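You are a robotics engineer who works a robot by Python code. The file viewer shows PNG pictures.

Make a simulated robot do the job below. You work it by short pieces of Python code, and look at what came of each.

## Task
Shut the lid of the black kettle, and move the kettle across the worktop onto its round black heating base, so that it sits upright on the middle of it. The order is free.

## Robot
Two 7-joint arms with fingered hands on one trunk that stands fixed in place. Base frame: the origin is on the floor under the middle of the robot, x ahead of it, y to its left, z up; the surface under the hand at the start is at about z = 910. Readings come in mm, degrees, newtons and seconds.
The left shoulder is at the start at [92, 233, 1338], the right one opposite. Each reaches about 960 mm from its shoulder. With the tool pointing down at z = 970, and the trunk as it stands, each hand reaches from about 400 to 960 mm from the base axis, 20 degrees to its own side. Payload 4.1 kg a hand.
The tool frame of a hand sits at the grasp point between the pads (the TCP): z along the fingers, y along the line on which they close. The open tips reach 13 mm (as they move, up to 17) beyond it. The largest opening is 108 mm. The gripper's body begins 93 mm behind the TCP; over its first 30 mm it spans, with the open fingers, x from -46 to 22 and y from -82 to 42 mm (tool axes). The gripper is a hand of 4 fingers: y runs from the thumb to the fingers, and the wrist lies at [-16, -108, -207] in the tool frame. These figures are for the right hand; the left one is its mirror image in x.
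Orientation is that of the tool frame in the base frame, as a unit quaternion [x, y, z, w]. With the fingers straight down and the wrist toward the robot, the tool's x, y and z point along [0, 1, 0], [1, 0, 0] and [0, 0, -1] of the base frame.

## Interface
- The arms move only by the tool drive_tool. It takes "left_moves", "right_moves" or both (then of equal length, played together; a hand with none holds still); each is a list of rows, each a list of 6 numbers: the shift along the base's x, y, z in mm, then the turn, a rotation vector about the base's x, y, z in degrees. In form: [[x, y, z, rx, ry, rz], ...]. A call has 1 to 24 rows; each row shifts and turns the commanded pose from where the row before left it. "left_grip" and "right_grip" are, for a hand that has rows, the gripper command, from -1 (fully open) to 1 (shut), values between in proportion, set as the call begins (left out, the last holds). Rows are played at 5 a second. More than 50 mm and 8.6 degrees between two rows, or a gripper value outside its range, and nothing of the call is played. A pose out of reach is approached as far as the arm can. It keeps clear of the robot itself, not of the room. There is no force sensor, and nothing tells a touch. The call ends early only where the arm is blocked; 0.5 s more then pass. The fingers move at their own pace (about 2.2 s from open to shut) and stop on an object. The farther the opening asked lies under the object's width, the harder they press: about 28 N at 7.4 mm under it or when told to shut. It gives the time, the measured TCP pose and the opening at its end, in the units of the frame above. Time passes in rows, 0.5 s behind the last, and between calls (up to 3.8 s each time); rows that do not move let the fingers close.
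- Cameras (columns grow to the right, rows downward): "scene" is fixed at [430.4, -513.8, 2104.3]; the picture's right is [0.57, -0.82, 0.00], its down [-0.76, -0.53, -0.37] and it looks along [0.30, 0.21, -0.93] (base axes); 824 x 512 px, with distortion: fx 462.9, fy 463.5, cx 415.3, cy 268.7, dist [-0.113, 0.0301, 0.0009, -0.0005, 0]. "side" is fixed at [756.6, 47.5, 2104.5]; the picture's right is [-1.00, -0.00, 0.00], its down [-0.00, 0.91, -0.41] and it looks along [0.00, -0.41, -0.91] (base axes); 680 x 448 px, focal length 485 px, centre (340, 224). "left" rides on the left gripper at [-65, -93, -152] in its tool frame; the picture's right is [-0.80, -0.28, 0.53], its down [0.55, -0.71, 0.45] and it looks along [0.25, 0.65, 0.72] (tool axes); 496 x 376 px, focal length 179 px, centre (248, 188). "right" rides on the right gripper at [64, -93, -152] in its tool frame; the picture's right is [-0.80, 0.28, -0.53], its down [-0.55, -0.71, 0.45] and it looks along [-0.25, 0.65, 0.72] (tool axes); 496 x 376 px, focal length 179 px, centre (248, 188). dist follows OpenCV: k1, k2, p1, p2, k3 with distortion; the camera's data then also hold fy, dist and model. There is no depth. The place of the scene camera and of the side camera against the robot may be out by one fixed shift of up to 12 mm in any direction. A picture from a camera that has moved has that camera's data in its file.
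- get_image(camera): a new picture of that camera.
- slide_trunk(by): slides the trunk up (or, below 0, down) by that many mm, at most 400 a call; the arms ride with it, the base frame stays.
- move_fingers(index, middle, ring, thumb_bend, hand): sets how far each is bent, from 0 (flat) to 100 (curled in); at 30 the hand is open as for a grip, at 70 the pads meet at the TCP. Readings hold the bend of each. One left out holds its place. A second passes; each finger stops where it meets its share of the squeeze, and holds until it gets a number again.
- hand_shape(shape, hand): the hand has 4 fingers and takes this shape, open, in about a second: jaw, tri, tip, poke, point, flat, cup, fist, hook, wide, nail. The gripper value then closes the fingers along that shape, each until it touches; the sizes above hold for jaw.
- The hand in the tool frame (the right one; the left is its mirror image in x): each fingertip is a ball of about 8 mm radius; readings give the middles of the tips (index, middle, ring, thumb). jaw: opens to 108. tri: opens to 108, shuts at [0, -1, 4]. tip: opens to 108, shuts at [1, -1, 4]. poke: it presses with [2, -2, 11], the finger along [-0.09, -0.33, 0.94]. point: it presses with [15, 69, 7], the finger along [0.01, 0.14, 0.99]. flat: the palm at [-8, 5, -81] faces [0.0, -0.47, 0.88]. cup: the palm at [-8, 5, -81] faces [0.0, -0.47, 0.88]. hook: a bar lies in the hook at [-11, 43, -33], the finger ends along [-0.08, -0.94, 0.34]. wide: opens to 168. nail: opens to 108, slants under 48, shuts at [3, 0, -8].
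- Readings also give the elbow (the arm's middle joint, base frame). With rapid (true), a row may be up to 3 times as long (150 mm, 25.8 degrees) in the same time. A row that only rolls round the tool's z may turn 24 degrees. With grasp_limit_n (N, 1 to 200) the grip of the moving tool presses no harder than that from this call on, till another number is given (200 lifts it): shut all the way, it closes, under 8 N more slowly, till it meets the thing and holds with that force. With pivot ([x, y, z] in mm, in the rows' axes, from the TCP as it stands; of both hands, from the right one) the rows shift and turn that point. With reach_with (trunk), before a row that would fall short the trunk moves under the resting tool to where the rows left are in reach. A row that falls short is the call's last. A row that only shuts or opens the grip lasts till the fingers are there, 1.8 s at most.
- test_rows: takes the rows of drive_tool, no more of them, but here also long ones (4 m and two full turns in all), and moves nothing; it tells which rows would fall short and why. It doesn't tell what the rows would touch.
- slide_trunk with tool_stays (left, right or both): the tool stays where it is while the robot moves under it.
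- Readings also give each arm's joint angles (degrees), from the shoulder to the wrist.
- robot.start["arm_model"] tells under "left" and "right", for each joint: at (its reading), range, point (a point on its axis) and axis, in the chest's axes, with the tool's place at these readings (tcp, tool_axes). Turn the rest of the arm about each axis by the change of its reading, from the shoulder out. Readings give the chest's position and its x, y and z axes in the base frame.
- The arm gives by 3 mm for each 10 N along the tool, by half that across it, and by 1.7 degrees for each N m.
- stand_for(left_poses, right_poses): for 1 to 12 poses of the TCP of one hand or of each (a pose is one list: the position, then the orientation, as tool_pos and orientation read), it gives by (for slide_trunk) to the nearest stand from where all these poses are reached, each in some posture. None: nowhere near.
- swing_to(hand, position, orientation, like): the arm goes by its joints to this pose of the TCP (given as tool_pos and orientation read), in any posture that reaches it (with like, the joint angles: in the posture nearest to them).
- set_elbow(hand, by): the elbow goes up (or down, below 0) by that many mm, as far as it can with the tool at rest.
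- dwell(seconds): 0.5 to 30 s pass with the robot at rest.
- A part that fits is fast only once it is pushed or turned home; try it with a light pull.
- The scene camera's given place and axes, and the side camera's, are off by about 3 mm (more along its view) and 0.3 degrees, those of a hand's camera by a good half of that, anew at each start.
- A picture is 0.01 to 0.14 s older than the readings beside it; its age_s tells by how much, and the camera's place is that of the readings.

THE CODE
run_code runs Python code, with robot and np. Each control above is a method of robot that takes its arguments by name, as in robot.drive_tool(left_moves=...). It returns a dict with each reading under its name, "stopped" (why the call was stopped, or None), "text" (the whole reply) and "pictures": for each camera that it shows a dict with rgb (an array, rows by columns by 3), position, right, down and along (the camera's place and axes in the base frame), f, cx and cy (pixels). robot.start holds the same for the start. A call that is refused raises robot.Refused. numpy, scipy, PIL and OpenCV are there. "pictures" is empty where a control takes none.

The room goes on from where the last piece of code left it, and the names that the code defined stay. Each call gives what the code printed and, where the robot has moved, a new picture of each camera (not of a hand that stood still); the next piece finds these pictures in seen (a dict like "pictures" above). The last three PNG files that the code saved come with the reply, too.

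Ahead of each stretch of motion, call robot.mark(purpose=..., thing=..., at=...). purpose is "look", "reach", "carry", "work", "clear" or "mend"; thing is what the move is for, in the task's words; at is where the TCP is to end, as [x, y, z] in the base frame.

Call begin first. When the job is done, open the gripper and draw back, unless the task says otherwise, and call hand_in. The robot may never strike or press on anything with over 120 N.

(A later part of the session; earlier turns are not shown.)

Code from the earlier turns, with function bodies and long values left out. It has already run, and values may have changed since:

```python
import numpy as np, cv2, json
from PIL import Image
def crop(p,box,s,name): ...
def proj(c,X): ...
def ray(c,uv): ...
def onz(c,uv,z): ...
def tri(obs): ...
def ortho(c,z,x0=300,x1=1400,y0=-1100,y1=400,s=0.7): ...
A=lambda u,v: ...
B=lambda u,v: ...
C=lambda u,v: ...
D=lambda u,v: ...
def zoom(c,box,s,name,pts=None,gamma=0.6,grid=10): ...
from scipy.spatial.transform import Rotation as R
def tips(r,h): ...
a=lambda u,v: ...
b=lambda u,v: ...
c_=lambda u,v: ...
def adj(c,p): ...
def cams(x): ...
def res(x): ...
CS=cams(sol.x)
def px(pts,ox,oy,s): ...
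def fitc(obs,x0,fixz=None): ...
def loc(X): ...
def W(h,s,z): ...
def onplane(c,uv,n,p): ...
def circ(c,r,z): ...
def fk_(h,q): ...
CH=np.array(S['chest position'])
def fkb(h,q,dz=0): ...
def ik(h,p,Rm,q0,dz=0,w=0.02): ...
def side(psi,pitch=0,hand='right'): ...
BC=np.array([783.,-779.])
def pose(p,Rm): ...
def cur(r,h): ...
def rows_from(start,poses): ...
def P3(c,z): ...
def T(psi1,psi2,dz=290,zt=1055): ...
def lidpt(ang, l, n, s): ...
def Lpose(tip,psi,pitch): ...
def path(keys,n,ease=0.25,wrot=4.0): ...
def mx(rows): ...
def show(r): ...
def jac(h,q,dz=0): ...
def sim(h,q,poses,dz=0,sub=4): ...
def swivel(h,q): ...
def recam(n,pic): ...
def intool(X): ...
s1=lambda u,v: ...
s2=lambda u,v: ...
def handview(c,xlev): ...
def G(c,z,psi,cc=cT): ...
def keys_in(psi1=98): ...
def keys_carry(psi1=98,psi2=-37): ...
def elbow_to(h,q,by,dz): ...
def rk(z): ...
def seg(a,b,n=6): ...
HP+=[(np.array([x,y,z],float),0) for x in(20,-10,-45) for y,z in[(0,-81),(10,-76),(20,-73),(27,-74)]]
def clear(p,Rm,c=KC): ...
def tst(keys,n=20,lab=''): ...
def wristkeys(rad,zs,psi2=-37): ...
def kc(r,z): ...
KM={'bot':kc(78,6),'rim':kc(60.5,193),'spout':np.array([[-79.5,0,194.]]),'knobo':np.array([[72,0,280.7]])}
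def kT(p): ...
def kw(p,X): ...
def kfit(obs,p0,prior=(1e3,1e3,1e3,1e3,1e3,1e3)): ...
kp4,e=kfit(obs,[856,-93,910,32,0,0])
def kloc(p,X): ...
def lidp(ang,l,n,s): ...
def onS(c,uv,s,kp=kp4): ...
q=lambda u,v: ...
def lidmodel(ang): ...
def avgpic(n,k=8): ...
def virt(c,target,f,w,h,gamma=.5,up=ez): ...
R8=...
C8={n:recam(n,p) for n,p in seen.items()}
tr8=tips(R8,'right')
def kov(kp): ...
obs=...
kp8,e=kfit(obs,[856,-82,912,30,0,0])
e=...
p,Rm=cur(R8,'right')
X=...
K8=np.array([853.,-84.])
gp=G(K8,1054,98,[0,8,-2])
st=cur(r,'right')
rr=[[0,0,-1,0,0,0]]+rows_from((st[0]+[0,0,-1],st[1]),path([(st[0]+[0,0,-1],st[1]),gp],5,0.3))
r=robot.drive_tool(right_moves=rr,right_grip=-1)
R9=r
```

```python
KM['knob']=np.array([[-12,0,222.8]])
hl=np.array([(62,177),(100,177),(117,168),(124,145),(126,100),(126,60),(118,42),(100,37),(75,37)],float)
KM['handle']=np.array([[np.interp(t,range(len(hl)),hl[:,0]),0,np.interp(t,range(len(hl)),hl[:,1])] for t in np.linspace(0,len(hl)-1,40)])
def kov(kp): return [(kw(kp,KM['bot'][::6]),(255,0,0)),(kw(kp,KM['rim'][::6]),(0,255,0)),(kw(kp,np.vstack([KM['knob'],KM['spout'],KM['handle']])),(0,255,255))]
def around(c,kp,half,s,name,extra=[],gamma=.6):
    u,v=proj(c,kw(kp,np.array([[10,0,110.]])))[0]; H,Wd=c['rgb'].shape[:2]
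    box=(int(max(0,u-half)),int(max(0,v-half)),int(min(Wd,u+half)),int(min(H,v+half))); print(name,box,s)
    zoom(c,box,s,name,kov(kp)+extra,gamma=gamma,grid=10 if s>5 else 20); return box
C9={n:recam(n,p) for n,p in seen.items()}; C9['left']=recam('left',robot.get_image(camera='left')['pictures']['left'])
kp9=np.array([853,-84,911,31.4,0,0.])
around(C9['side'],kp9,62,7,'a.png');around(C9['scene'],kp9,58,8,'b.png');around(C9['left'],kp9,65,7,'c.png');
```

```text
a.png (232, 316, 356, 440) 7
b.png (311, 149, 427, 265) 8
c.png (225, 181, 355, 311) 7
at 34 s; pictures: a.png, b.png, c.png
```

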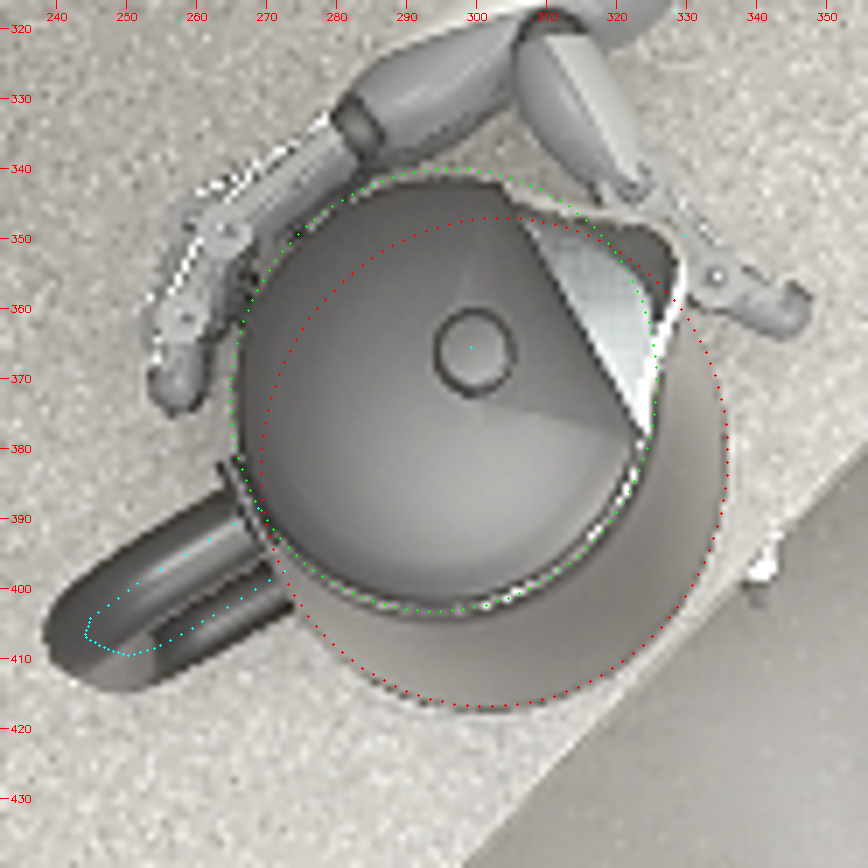

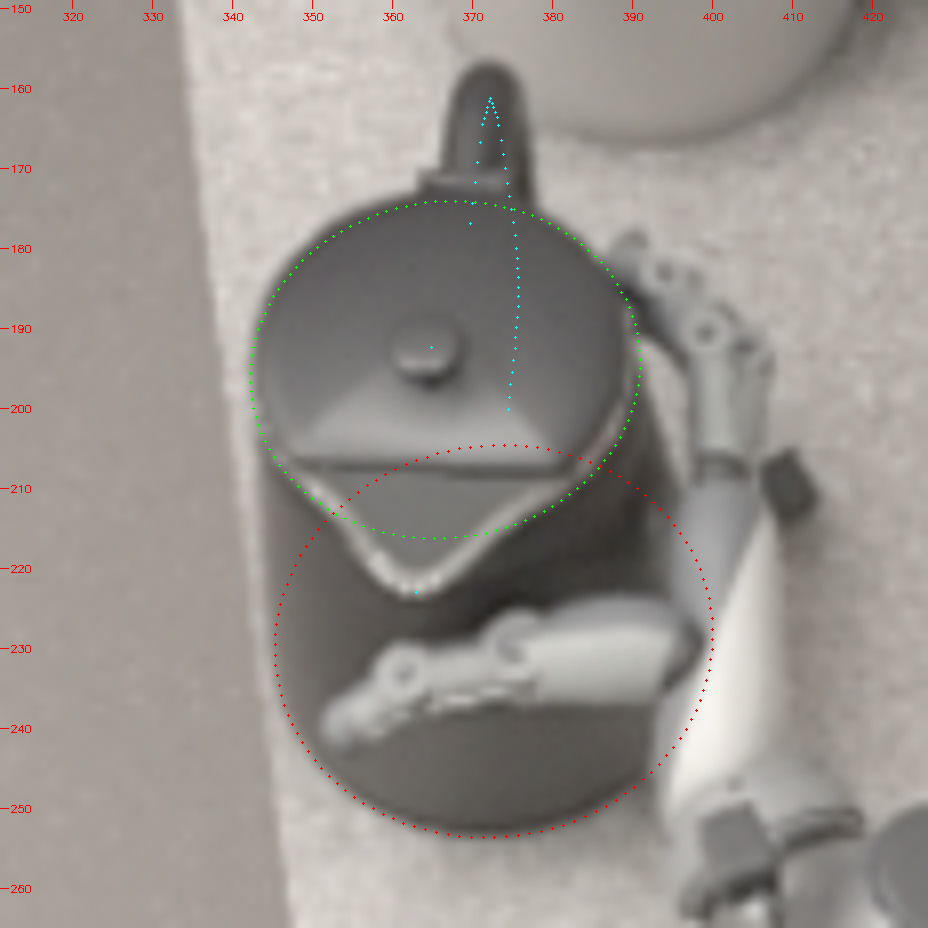

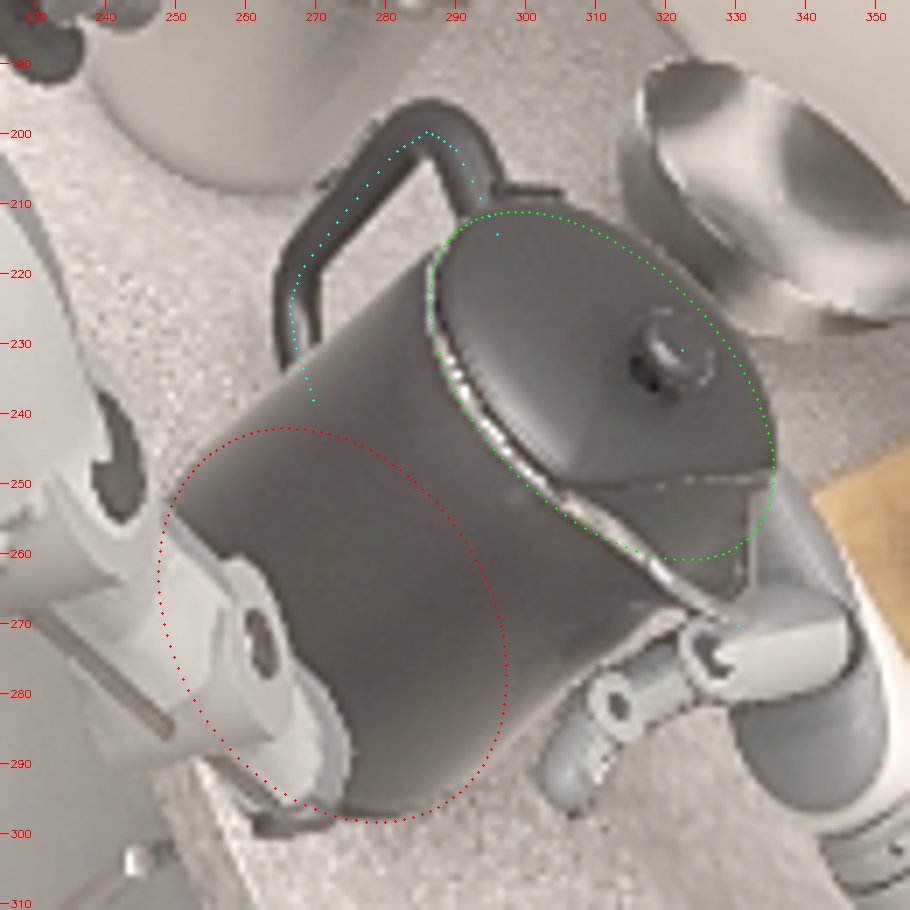

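```python
cc=[0,9.6,-1.5]; K9=np.array([852.5,-83.]); z9=1053.2
tk=[G(K9,z9,98,cc),G(K9+[3,-3],z9,78,cc),G(K9+[11,-14],z9,56,cc),G(K9+[22,-28],z9,36,cc)]
rr=rows_from(tk[0],path(tk,14,0.3)); print(mx(rr))
t=robot.test_rows(right_moves=rr); print(t['text'])
o=sim('right',R9['right_joint angles'],path(tk,14,0.3),-245); print(o[7],o[-1])
if 'every row is in reach' in t['text']:
    robot.mark(purpose='mend',thing='black kettle',at=tk[-1][0].tolist())
    r=robot.drive_tool(right_moves=[[0]*6],right_grip=1); print(r['time_s'],r['right_fingertips'],r['right_grip_width'])
    if 122<r['right_grip_width']<140:
        r=robot.drive_tool(right_moves=rr); show(r); R10=r
```

```text
(np.float64(4.8), np.float64(5.7))
every row is in reach
right fingertips at the last pose, as now bent (base frame): [[909.0, -188.0, 1061.0], [910.0, -189.0, 1043.0], [906.0, -191.0, 1025.0], [805.0, -40.0, 1043.0]]
(array([  55.2,   38.3,  -27.2,   76.9, -138.7,   23. ,  -75.3]), array([ 401.6, -408.8,  944.7])) (array([  49.7,   18.8,   -8.9,   89.3, -187.2,   49.8,  -60.3]), array([ 399.1, -307.3,  869.7]))
38.7 [[8.6, 73.8, -4.7], [-9.2, 76.7, -5.8], [-27.6, 78.6, -10.8], [-7.8, -60.5, -0.7]] 131.4
None {'time_s': 42.4, 'left_tool_pos': [691.9, 72.0, 1228.6], 'left_orientation': [0.407, 0.788, -0.227, 0.401], 'left_grip_width': 105.5, 'left_shape': 'jaw', 'left_bend': [30.0, 30.0, 30.0, 31.0], 'left_fingertips': [[-8.8, 60.7, 3.8], [9.3, 62.1, 4.5], [27.8, 61.6, 0.4], [6.8, -61.0, 2.5]], 'left_joint angles': [80.9, 46.3, -34.8, 114.9, 48.6, -94.1, 124.5], 'left_elbow': [433.3, 405.2, 1109.5], 'right_tool_pos': [868.9, -101.4, 1054.0], 'right_orientation': [0.675, 0.22, 0.668, -0.221], 'right_grip_width': 129.0, 'right_shape': 'wide', 'right_bend': [25.0, 23.0, 21.0, 37.0], 'right_fingertips': [[9.1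, 73.0, -3.4], [-9.3, 74.8, -5.7], [-26.5, 76.8, -9.3], [-7.7, -62.4, -0.1]], 'right_joint angles': [98.2, 46.6, -115.7, 89.1, -4.6, -59.3, -138.3], 'right_elbow': [438.5, -376.1, 1174.6], 'trunk travel left (down, up)': [-581.0, 359.0], 'chest position': [3.6, 0.5, 1070.1]}
at 42 s; pictures: scene, right, side
```

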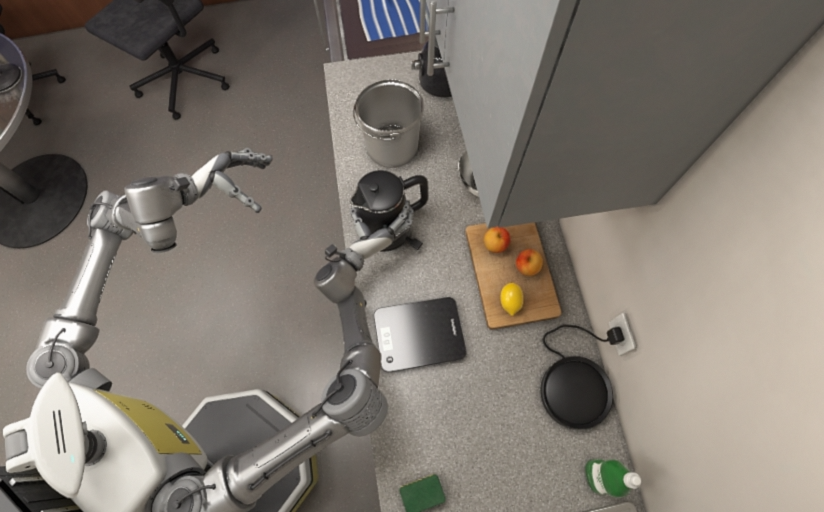

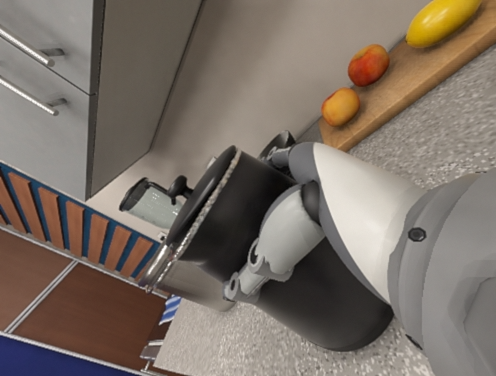

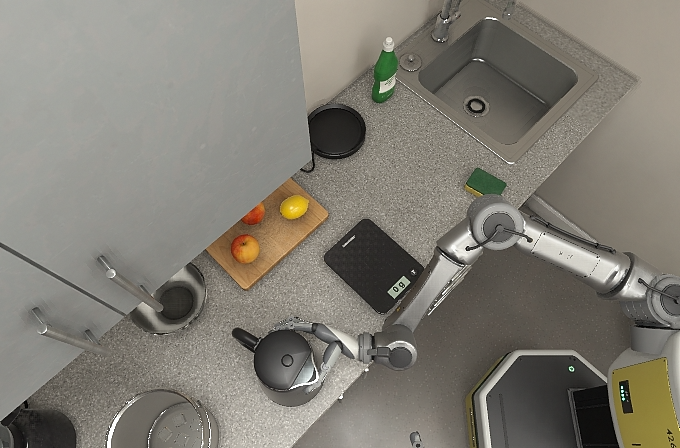

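```python
C10={n:recam(n,p) for n,p in seen.items()}; C10['left']=avgpic('left',4); C10['scene']=avgpic('scene',4)
kp10=np.array([873,-108,911,-29,0,0.])
around(C10['side'],kp10,62,7,'a.png');around(C10['scene'],kp10,58,8,'b.png');around(C10['left'],kp10,65,7,'c.png');
```

```text
a.png (224, 299, 348, 423) 7
b.png (326, 150, 442, 266) 8
c.png (238, 181, 368, 311) 7
at 42 s; pictures: a.png, b.png, c.png
```

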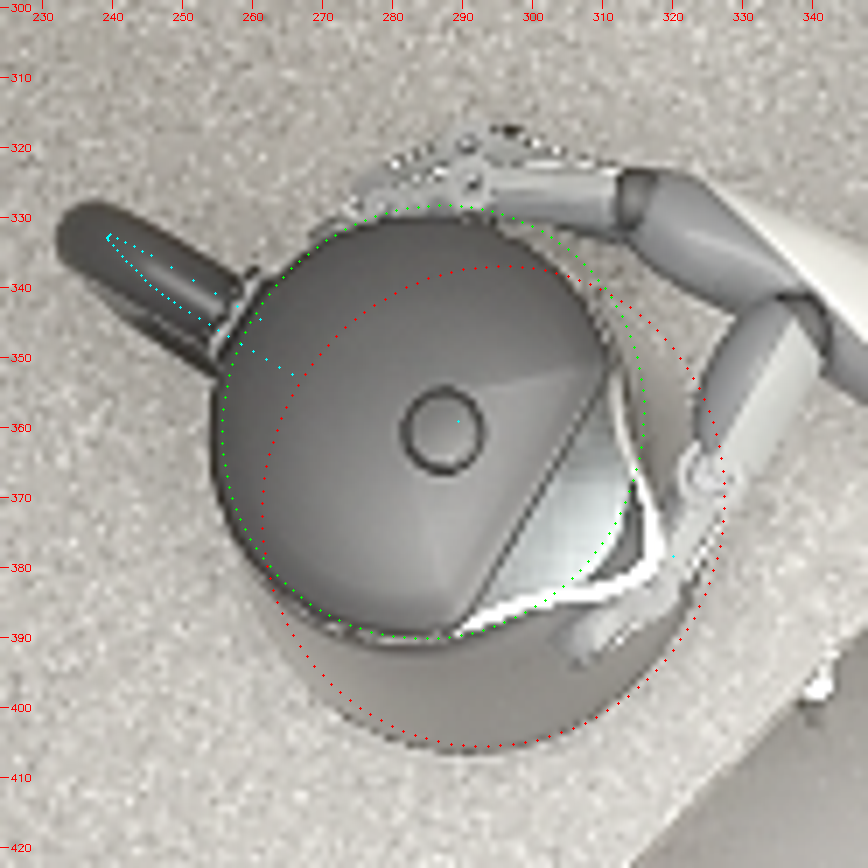

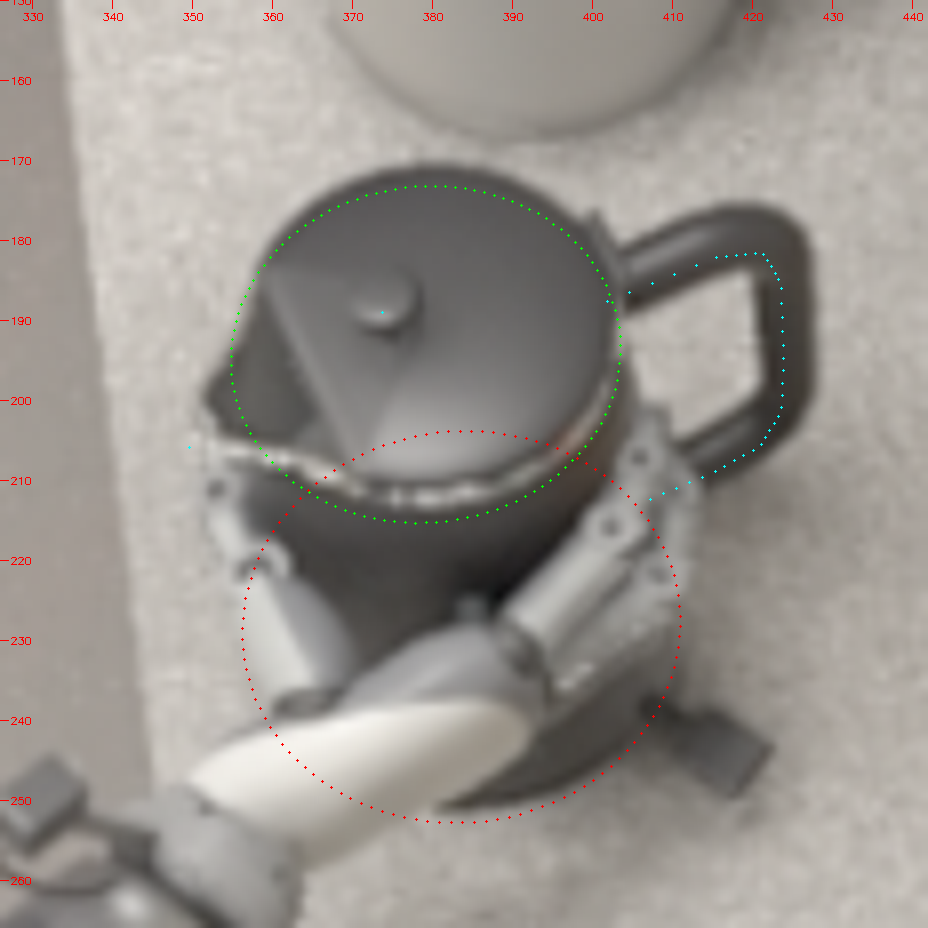

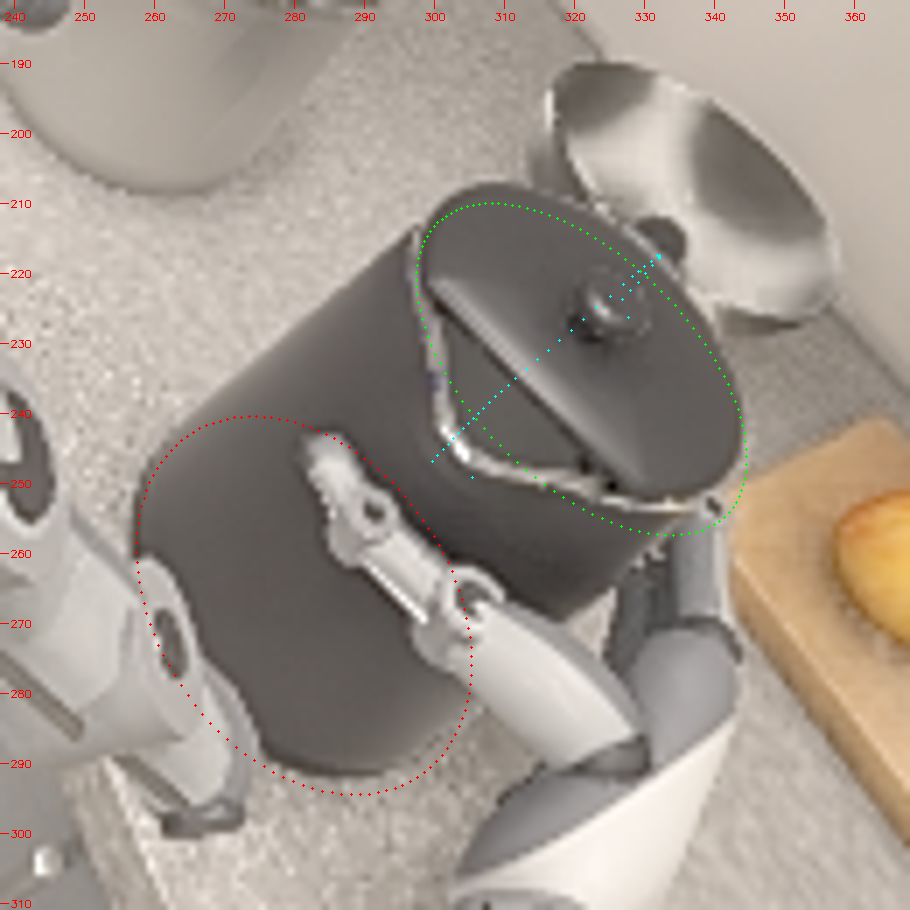

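```python
a_=lambda l:px(l,224,299,7); b_=lambda l:px(l,326,150,8); c2=lambda l:px(l,238,181,7)
obs=[(C10['side'],'knob',a_([(443,430)])),(C10['side'],'spout',a_([(665,567)])),(C10['side'],'bot',a_([(300,670),(380,735),(470,754),(560,740),(650,675)])),(C10['side'],'rim',a_([(208,440),(240,555),(320,630),(420,648)])),
(C10['scene'],'knob',b_([(384,296)])),(C10['scene'],'bot',b_([(450,808),(520,803),(590,775)])),(C10['scene'],'rim',b_([(400,505),(480,502),(560,462)])),
(C10['left'],'knob',c2([(622,298)])),(C10['left'],'spout',c2([(460,458)])),(C10['left'],'bot',c2([(290,765),(340,777),(380,770),(137,530)])),(C10['left'],'rim',c2([(410,262),(640,513),(700,505)]))]
kp10,e=kfit(obs,[876,-104,911,-30,0,0]); print(kp10,e)
print('yaw from handle',[np.degrees(np.arctan2(*(onz(C10['side'],uv,1085)[:2]-kw(kp10,np.array([[0,0,175.]]))[0][:2])[::-1])) for uv in a_([(70,222),(150,265)])])
for nm,l in(('top bar lower',[(645,305),(690,283),(735,268)]),('top bar upper',[(625,245),(680,218),(740,202)]),('inner',[(755,290),(760,350),(755,390)]),('outer',[(810,250),(815,340),(810,410)]),('bottom',[(690,440),(730,420)])):
    print(nm,[onS(C10['scene'],uv,0,kp10).round().tolist() for uv in b_(l)])
print(kloc(kp10,C10['scene']['position']))
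p,Rm=cur(R10,'right'); print('axis in tool',Rm.T@(kw(kp10,np.array([[0,0,143.]]))[0]-p)); L=kloc(kp10,tips(R10,'right')); print(L,np.degrees(np.arctan2(L[:,1],L[:,0])),np.hypot(L[:,0],L[:,1]))
```

```text
[ 877.3 -105.4  911.9  -29.2   -0.1   -0. ] 0.36609463237233564
yaw from handle [np.float64(-29.580396666566973), np.float64(-30.320857239110815)]
top bar lower [[75.0, 0.0, 157.0], [91.0, -0.0, 160.0], [107.0, -0.0, 157.0]]
top bar upper [[68.0, -0.0, 197.0], [87.0, -0.0, 200.0], [108.0, -0.0, 195.0]]
inner [[114.0, -0.0, 139.0], [117.0, -0.0, 99.0], [115.0, -0.0, 74.0]]
outer [[134.0, 0.0, 150.0], [138.0, -0.0, 91.0], [137.0, 0.0, 44.0]]
bottom [[90.0, -0.0, 58.0], [106.0, -0.0, 60.0]]
[-182.  -581.6 1184.9]
axis in tool [1.  8.  4.4]
[[ 56.  -34.  150.8]
 [ 56.6 -36.9 132.4]
 [ 56.7 -41.1 115.2]
 [-66.   25.  134.8]] [-31.2 -33.1 -35.9 159.3] [65.5 67.5 70.1 70.6]
at 42 s; pictures: none, as the robot has not moved
```

```python
K10=np.array([877.3,-105.4])
def G2(c,z,psi,roll,cc):
    R0=side(psi); return (P3(c,z)-R0@np.asarray(cc,float), R0@R.from_euler('z',roll,degrees=True).as_matrix())
def clear2(p,Rm,kp):
    o=[];hb=[]
    Hc=np.array([(h,0,z) for h,z in zip(np.interp(np.linspace(0,8,80),range(9),hl[:,0]),np.interp(np.linspace(0,8,80),range(9),hl[:,1]+[3,3,2,0,0,0,0,0,0]))])
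    for q_,rad in HP:
        X=kloc(kp,Rm@q_+p); a=abs(np.degrees(np.arctan2(X[1],-X[0])))
        zt=X[2]+rad*.7; bump=19*max(0,1-a/32)*max(0,(zt-163)/30)
        o.append(np.hypot(X[0],X[1])-rk(X[2]+912)-bump-rad); hb.append(np.linalg.norm(Hc-X,axis=1).min()-10.5-rad)
    o=np.array(o); return np.round([o[:54].min(),o[54:72].min(),o[72:].min(),min(hb)],1)
gk=[cur(R10,'right'),G2(K10,1055,48,0,[0,9,6]),G2(K10,1063,64,4,[0,8,4]),G2(K10,1072.5,79,8,[0,7.5,-2])]
gpth=path(gk,10,0.3)
for p,Rm in gpth: print(p,clear2(p,Rm,kp10))
cS=[0,6.5,1]
def carry2(zS=1072.5,lift=85,psi2=-5):
    return [G2(K10,zS,79,8,cS),G2(K10,zS+30,79,8,cS),G2((850,-190),zS+lift*.8,66,8,cS),G2((785,-380),zS+lift,36,8,cS),G2((745,-570),zS+lift,10,8,cS),G2((755,-710),zS+lift*.8,psi2+2,8,cS),G2(BC,zS+45,psi2,8,cS),G2(BC,zS+10,psi2,8,cS)]
for lift in (60,85,110):
    t=robot.test_rows(right_moves=rows_from(gk[0],gk[1:]+path(carry2(lift=lift),21,0))); print(lift,t['text'][:330])
```

```text
[ 868.4 -101.8 1054. ] [ 9.8  7.2 10.1 42.2]
[ 867.4 -102.7 1054.3] [ 9.8  8.  10.7 38.5]
[ 866.6 -103.7 1054.9] [ 9.7  8.5 11.  32.6]
[ 866.8 -104.5 1056.4] [ 9.1  8.5 10.7 26.6]
[ 867.5 -105.2 1059.3] [ 8.7  8.2 10.2 20. ]
[ 868.3 -105.5 1062.6] [ 8.2  7.8  9.5 13.5]
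[ 868.9 -105.1 1065.7] [7.2 7.3 8.4 8.1]
[ 869.6 -103.8 1069. ] [6.  6.4 6.5 5.1]
[ 870.1 -102.5 1071.5] [5.2 5.1 4.7 4. ]
[ 870.3 -102.  1072.5] [4.9 4.6 4.  3.5]
60 every row is in reach
right fingertips at the last pose, as now bent (base frame): [[774.0, -847.0, 1080.0], [773.0, -846.0, 1062.0], [768.0, -846.0, 1044.0], [791.0, -712.0, 1083.0]]
85 every row is in reach
right fingertips at the last pose, as now bent (base frame): [[774.0, -847.0, 1080.0], [773.0, -847.0, 1062.0], [768.0, -846.0, 1044.0], [791.0, -712.0, 1083.0]]
110 every row is in reach
right fingertips at the last pose, as now bent (base frame): [[774.0, -847.0, 1080.0], [773.0, -847.0, 1062.0], [768.0, -846.0, 1044.0], [791.0, -712.0, 1083.0]]
at 42 s; pictures: scene, side
```

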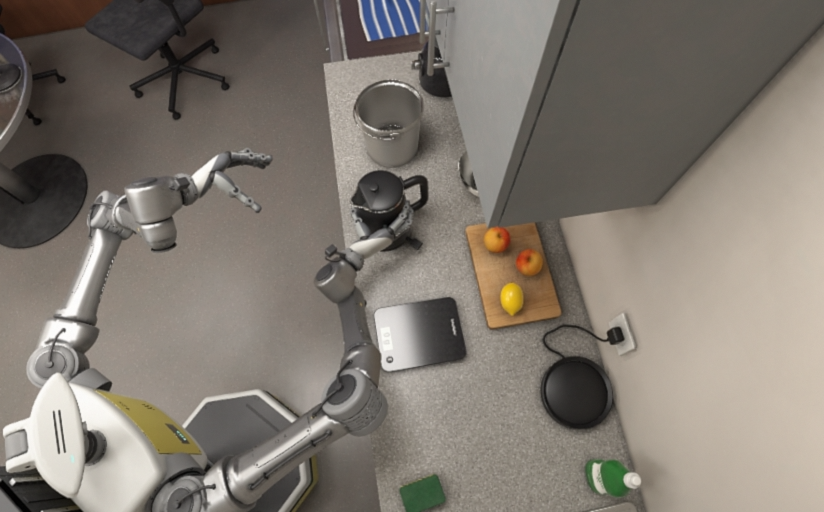

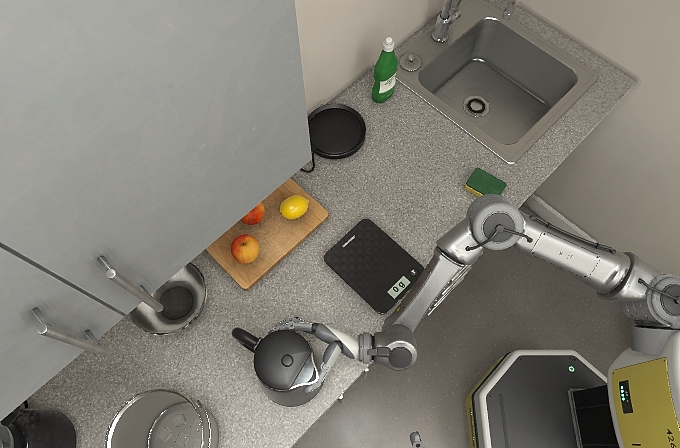

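```python
rr=[[0]*6]*3+rows_from(gk[0],gpth); print(mx(rr))
robot.mark(purpose='mend',thing='black kettle',at=gk[-1][0].tolist())
r=robot.drive_tool(right_moves=rr,right_grip=-1); show(r); R11=r
p,Rm=cur(r,'right'); print(p-gk[-1][0],np.degrees(R.from_matrix(Rm@gk[-1][1].T).as_rotvec())); print(kloc(kp10,tips(r,'right')),clear2(p,Rm,kp10))
C11={n:avgpic(n,3) for n in('scene','side','left')}
ex=[(tips(r,'right'),(255,0,255))]
around(C11['side'],kp10,62,7,'a.png',ex);around(C11['scene'],kp10,58,8,'b.png',ex);around(C11['left'],kp10,65,7,'c.png',ex);
```

```text
(np.float64(3.6), np.float64(5.6))
stopped in row 13 (right hand): the arm was blocked; the commanded pose is now the measured one {'time_s': 48.0, 'left_tool_pos': [692.1, 69.7, 1229.0], 'left_orientation': [0.407, 0.788, -0.227, 0.401], 'left_grip_width': 105.5, 'left_shape': 'jaw', 'left_bend': [30.0, 30.0, 30.0, 31.0], 'left_fingertips': [[-8.8, 60.7, 3.8], [9.3, 62.1, 4.5], [27.8, 61.6, 0.4], [6.8, -61.0, 2.5]], 'left_joint angles': [81.1, 46.2, -34.8, 115.0, 48.7, -94.2, 124.6], 'left_elbow': [431.9, 405.1, 1110.8], 'right_tool_pos': [872.1, -106.9, 1075.8], 'right_orientation': [0.586, 0.4, 0.527, -0.468], 'right_grip_width': 168.2, 'right_shape': 'wide', 'right_bend': [12.0, 14.0, 10.0, 0.0], 'right_fingertips': [[8.7, 91.5, -18.9], [-9.4, 92.0, -19.3], [-28.6, 91.5, -22.6], [-10.0, -90.5, -15.6]], 'right_joint angles': [63.0, 42.1, -42.2, 59.7, -60.5, 21.3, -137.1], 'right_elbow': [417.6, -413.0, 991.4], 'trunk travel left (down, up)': [-577.0, 363.0], 'chest position': [4.8, 1.1, 1069.8]}
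[ 1.8 -4.9  3.3] [-0.5 -0.6 -3.1]
[[ 90.    1.7 160.9]
 [ 88.4   0.7 142.9]
 [ 86.4  -3.3 123.9]
 [-87.4 -42.8 165.6]] [ 9.8  5.8  9.7 -0.7]
a.png (222, 301, 346, 425) 7
b.png (326, 148, 442, 264) 8
c.png (237, 179, 367, 309) 7
at 48 s; pictures: scene, right, side, a.png, b.png, c.png
```

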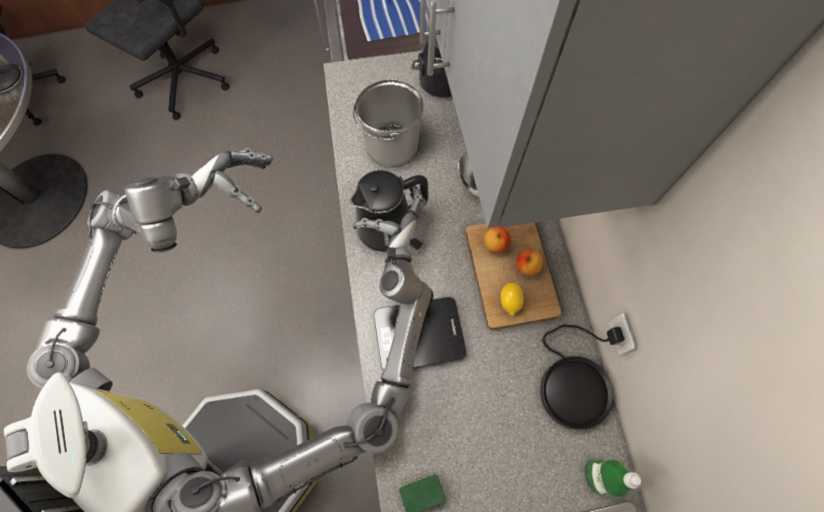

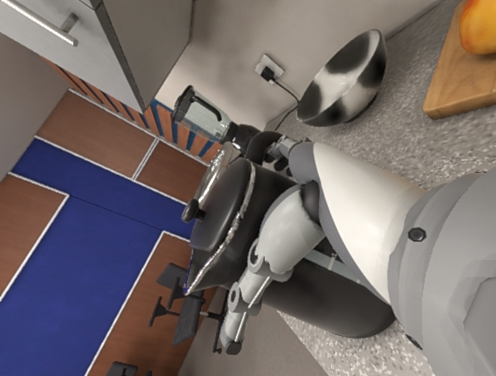

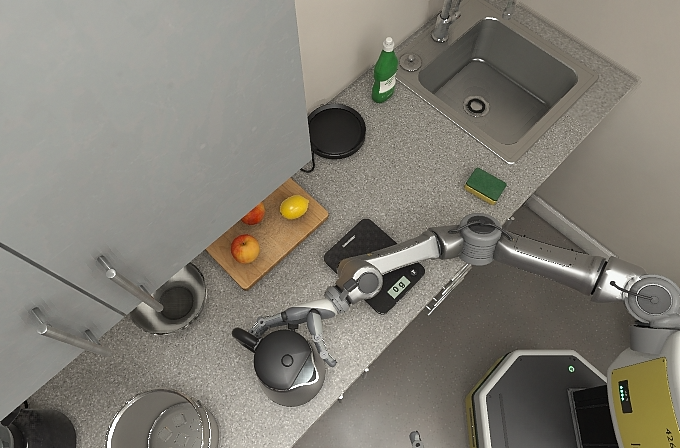

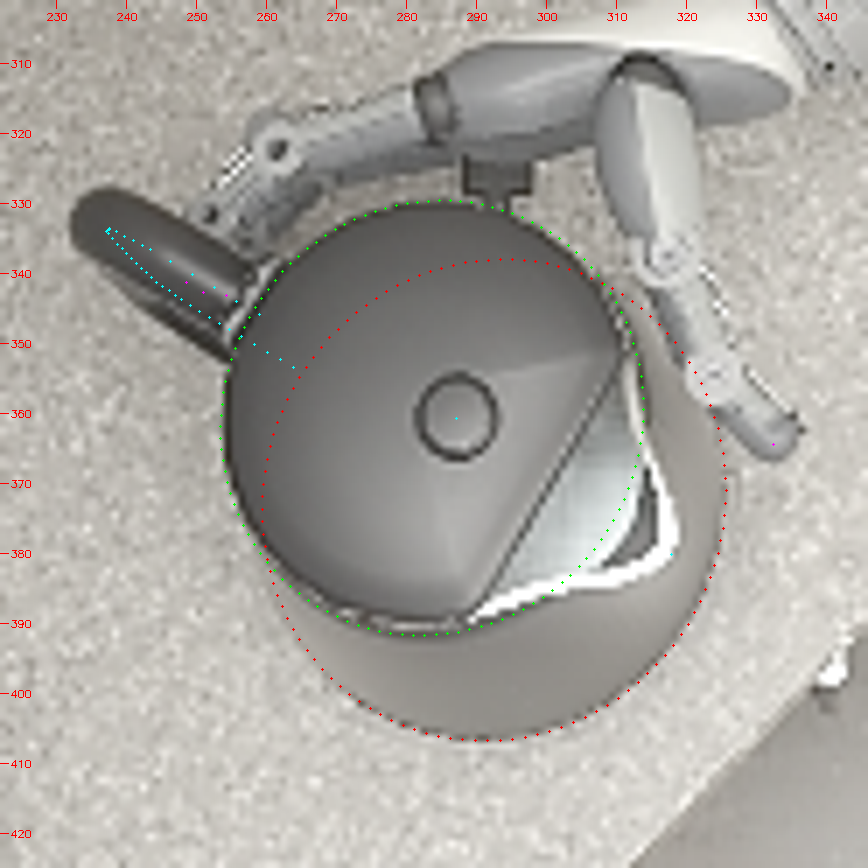

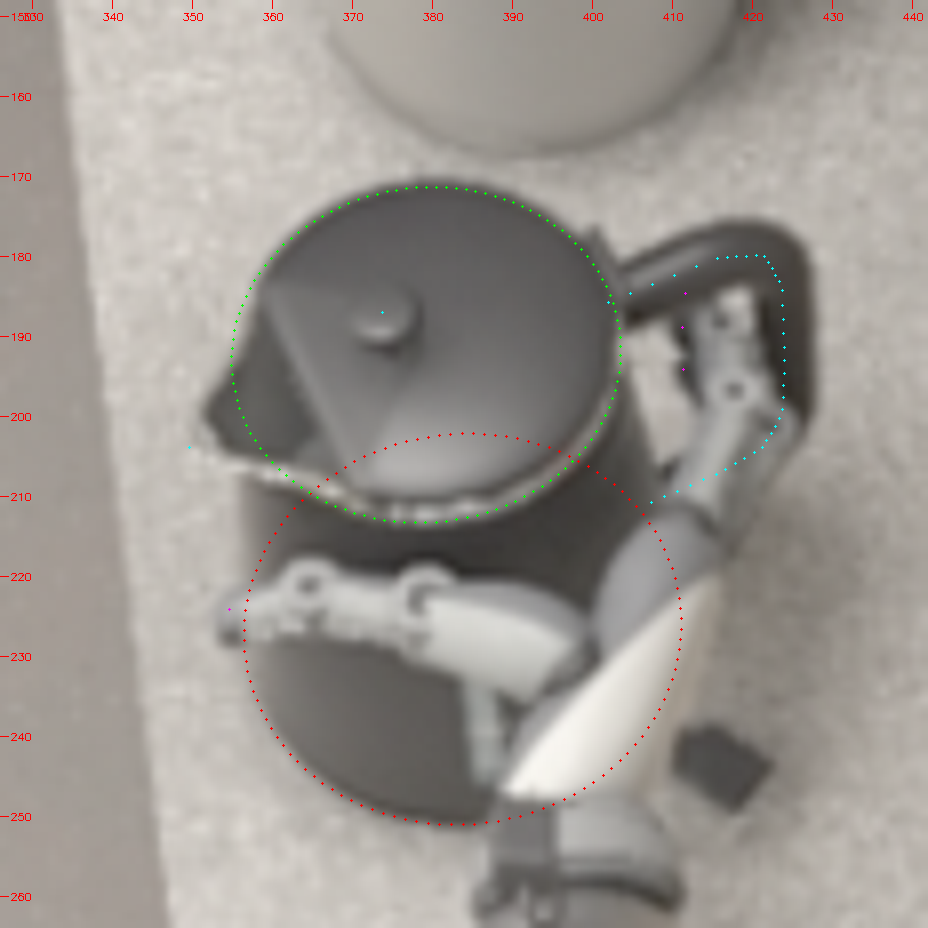

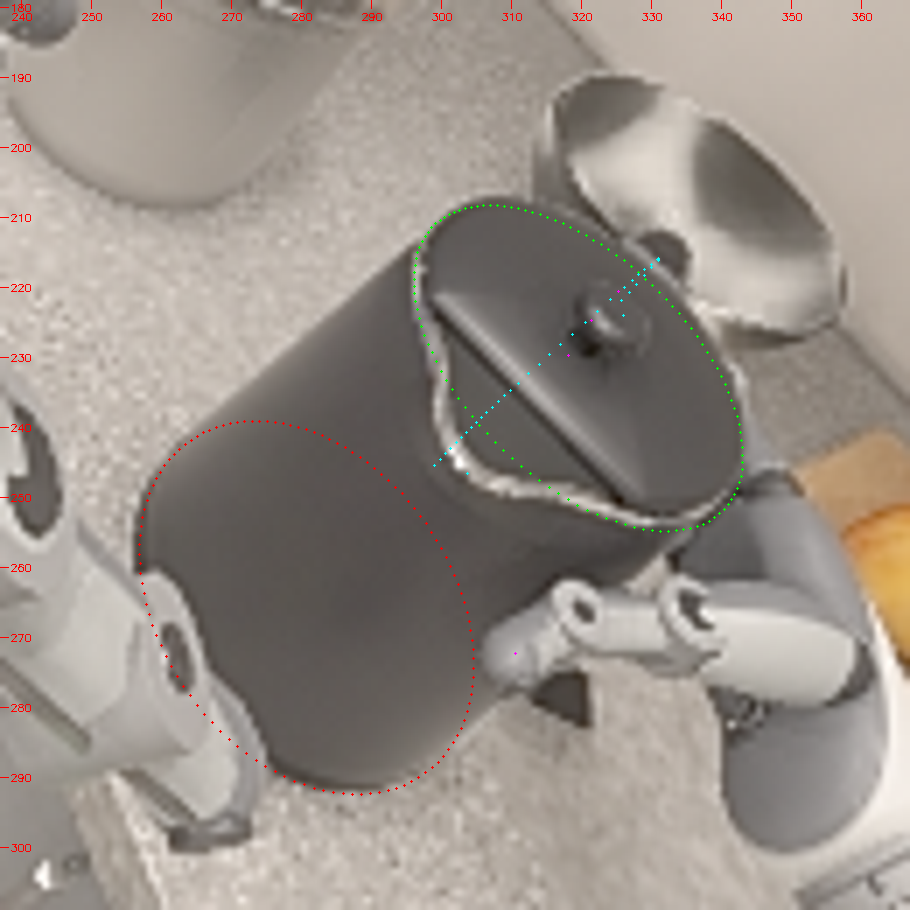

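```python
i1=zoom(CS['side'],(300,160,560,340),4,None,gamma=.8,grid=20); i2=zoom(C11['side'],(300,160,560,340),4,None,gamma=.8,grid=20)
Image.fromarray(np.vstack([i1,i2])).save('a.png')
i1=zoom(C10['scene'],(300,260,490,500),4,None,gamma=.8,grid=20); i2=zoom(C11['scene'],(300,260,490,500),4,None,gamma=.8,grid=20)
Image.fromarray(np.hstack([i1,i2])).save('b.png')
zoom(C11['left'],(296,226,496,376),5,'c.png',[(np.array([R11['right_elbow']]),(255,0,0))],gamma=.7,grid=20)
print(proj(C11['left'],R11['right_elbow']))
q=np.array(R11['right_joint angles']); dz=R11['chest position'][2]-CH[2]
p0,R0,pp=fkb('right',q,dz); print(p0,pp)
qq=q.copy(); qq[3]+=1; ax=R.from_matrix(fkb('right',qq,dz)[1]@R0.T).as_rotvec(); print('elbow axis',np.round(ax/np.linalg.norm(ax),2).tolist(),swivel('right',q))
for by in (40,80,120,160,200,230):
    qe=elbow_to('right',q,by,dz); print(by,qe,fkb('right',qe,dz)[2][3],swivel('right',qe))
```

```text
[[614.1 959.8]]
[ 866.9 -106.8 1078.3] [[  70.3 -164.6 1070.1]
 [  89.6 -234.7 1081.4]
 [ 182.4 -294.8 1050.6]
 [ 417.7 -411.9  988.8]
 [ 527.  -398.4  991.9]
 [ 710.7 -281.1 1076.6]
 [ 753.2 -246.5 1072.4]]
elbow axis [0.03, -0.42, 0.91] (np.float64(-30.6), 177, 623)
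40 [  68.8   48.3  -62.5   65.8  -23.3    9.9 -160. ] [ 415.  -432.6 1029.3] (np.float64(-16.2), 181, 622)
80 [  71.4   51.   -68.8   76.6   26.1   -0.  -204.7] [ 411.8 -442.  1048.4] (np.float64(-9.8), 186, 622)
120 [  71.4   51.   -68.8   76.6   26.1   -0.  -204.7] [ 411.8 -442.  1048.4] (np.float64(-9.8), 186, 622)
160 [  71.4   51.   -68.8   76.6   26.1   -0.  -204.7] [ 411.8 -442.  1048.4] (np.float64(-9.8), 186, 622)
200 [  71.4   51.   -68.8   76.6   26.1   -0.  -204.7] [ 411.8 -442.  1048.4] (np.float64(-9.8), 186, 622)
230 [  71.4   51.   -68.8   76.6   26.1   -0.  -204.7] [ 411.8 -442.  1048.4] (np.float64(-9.8), 186, 622)
at 48 s; pictures: a.png, b.png, c.png
```

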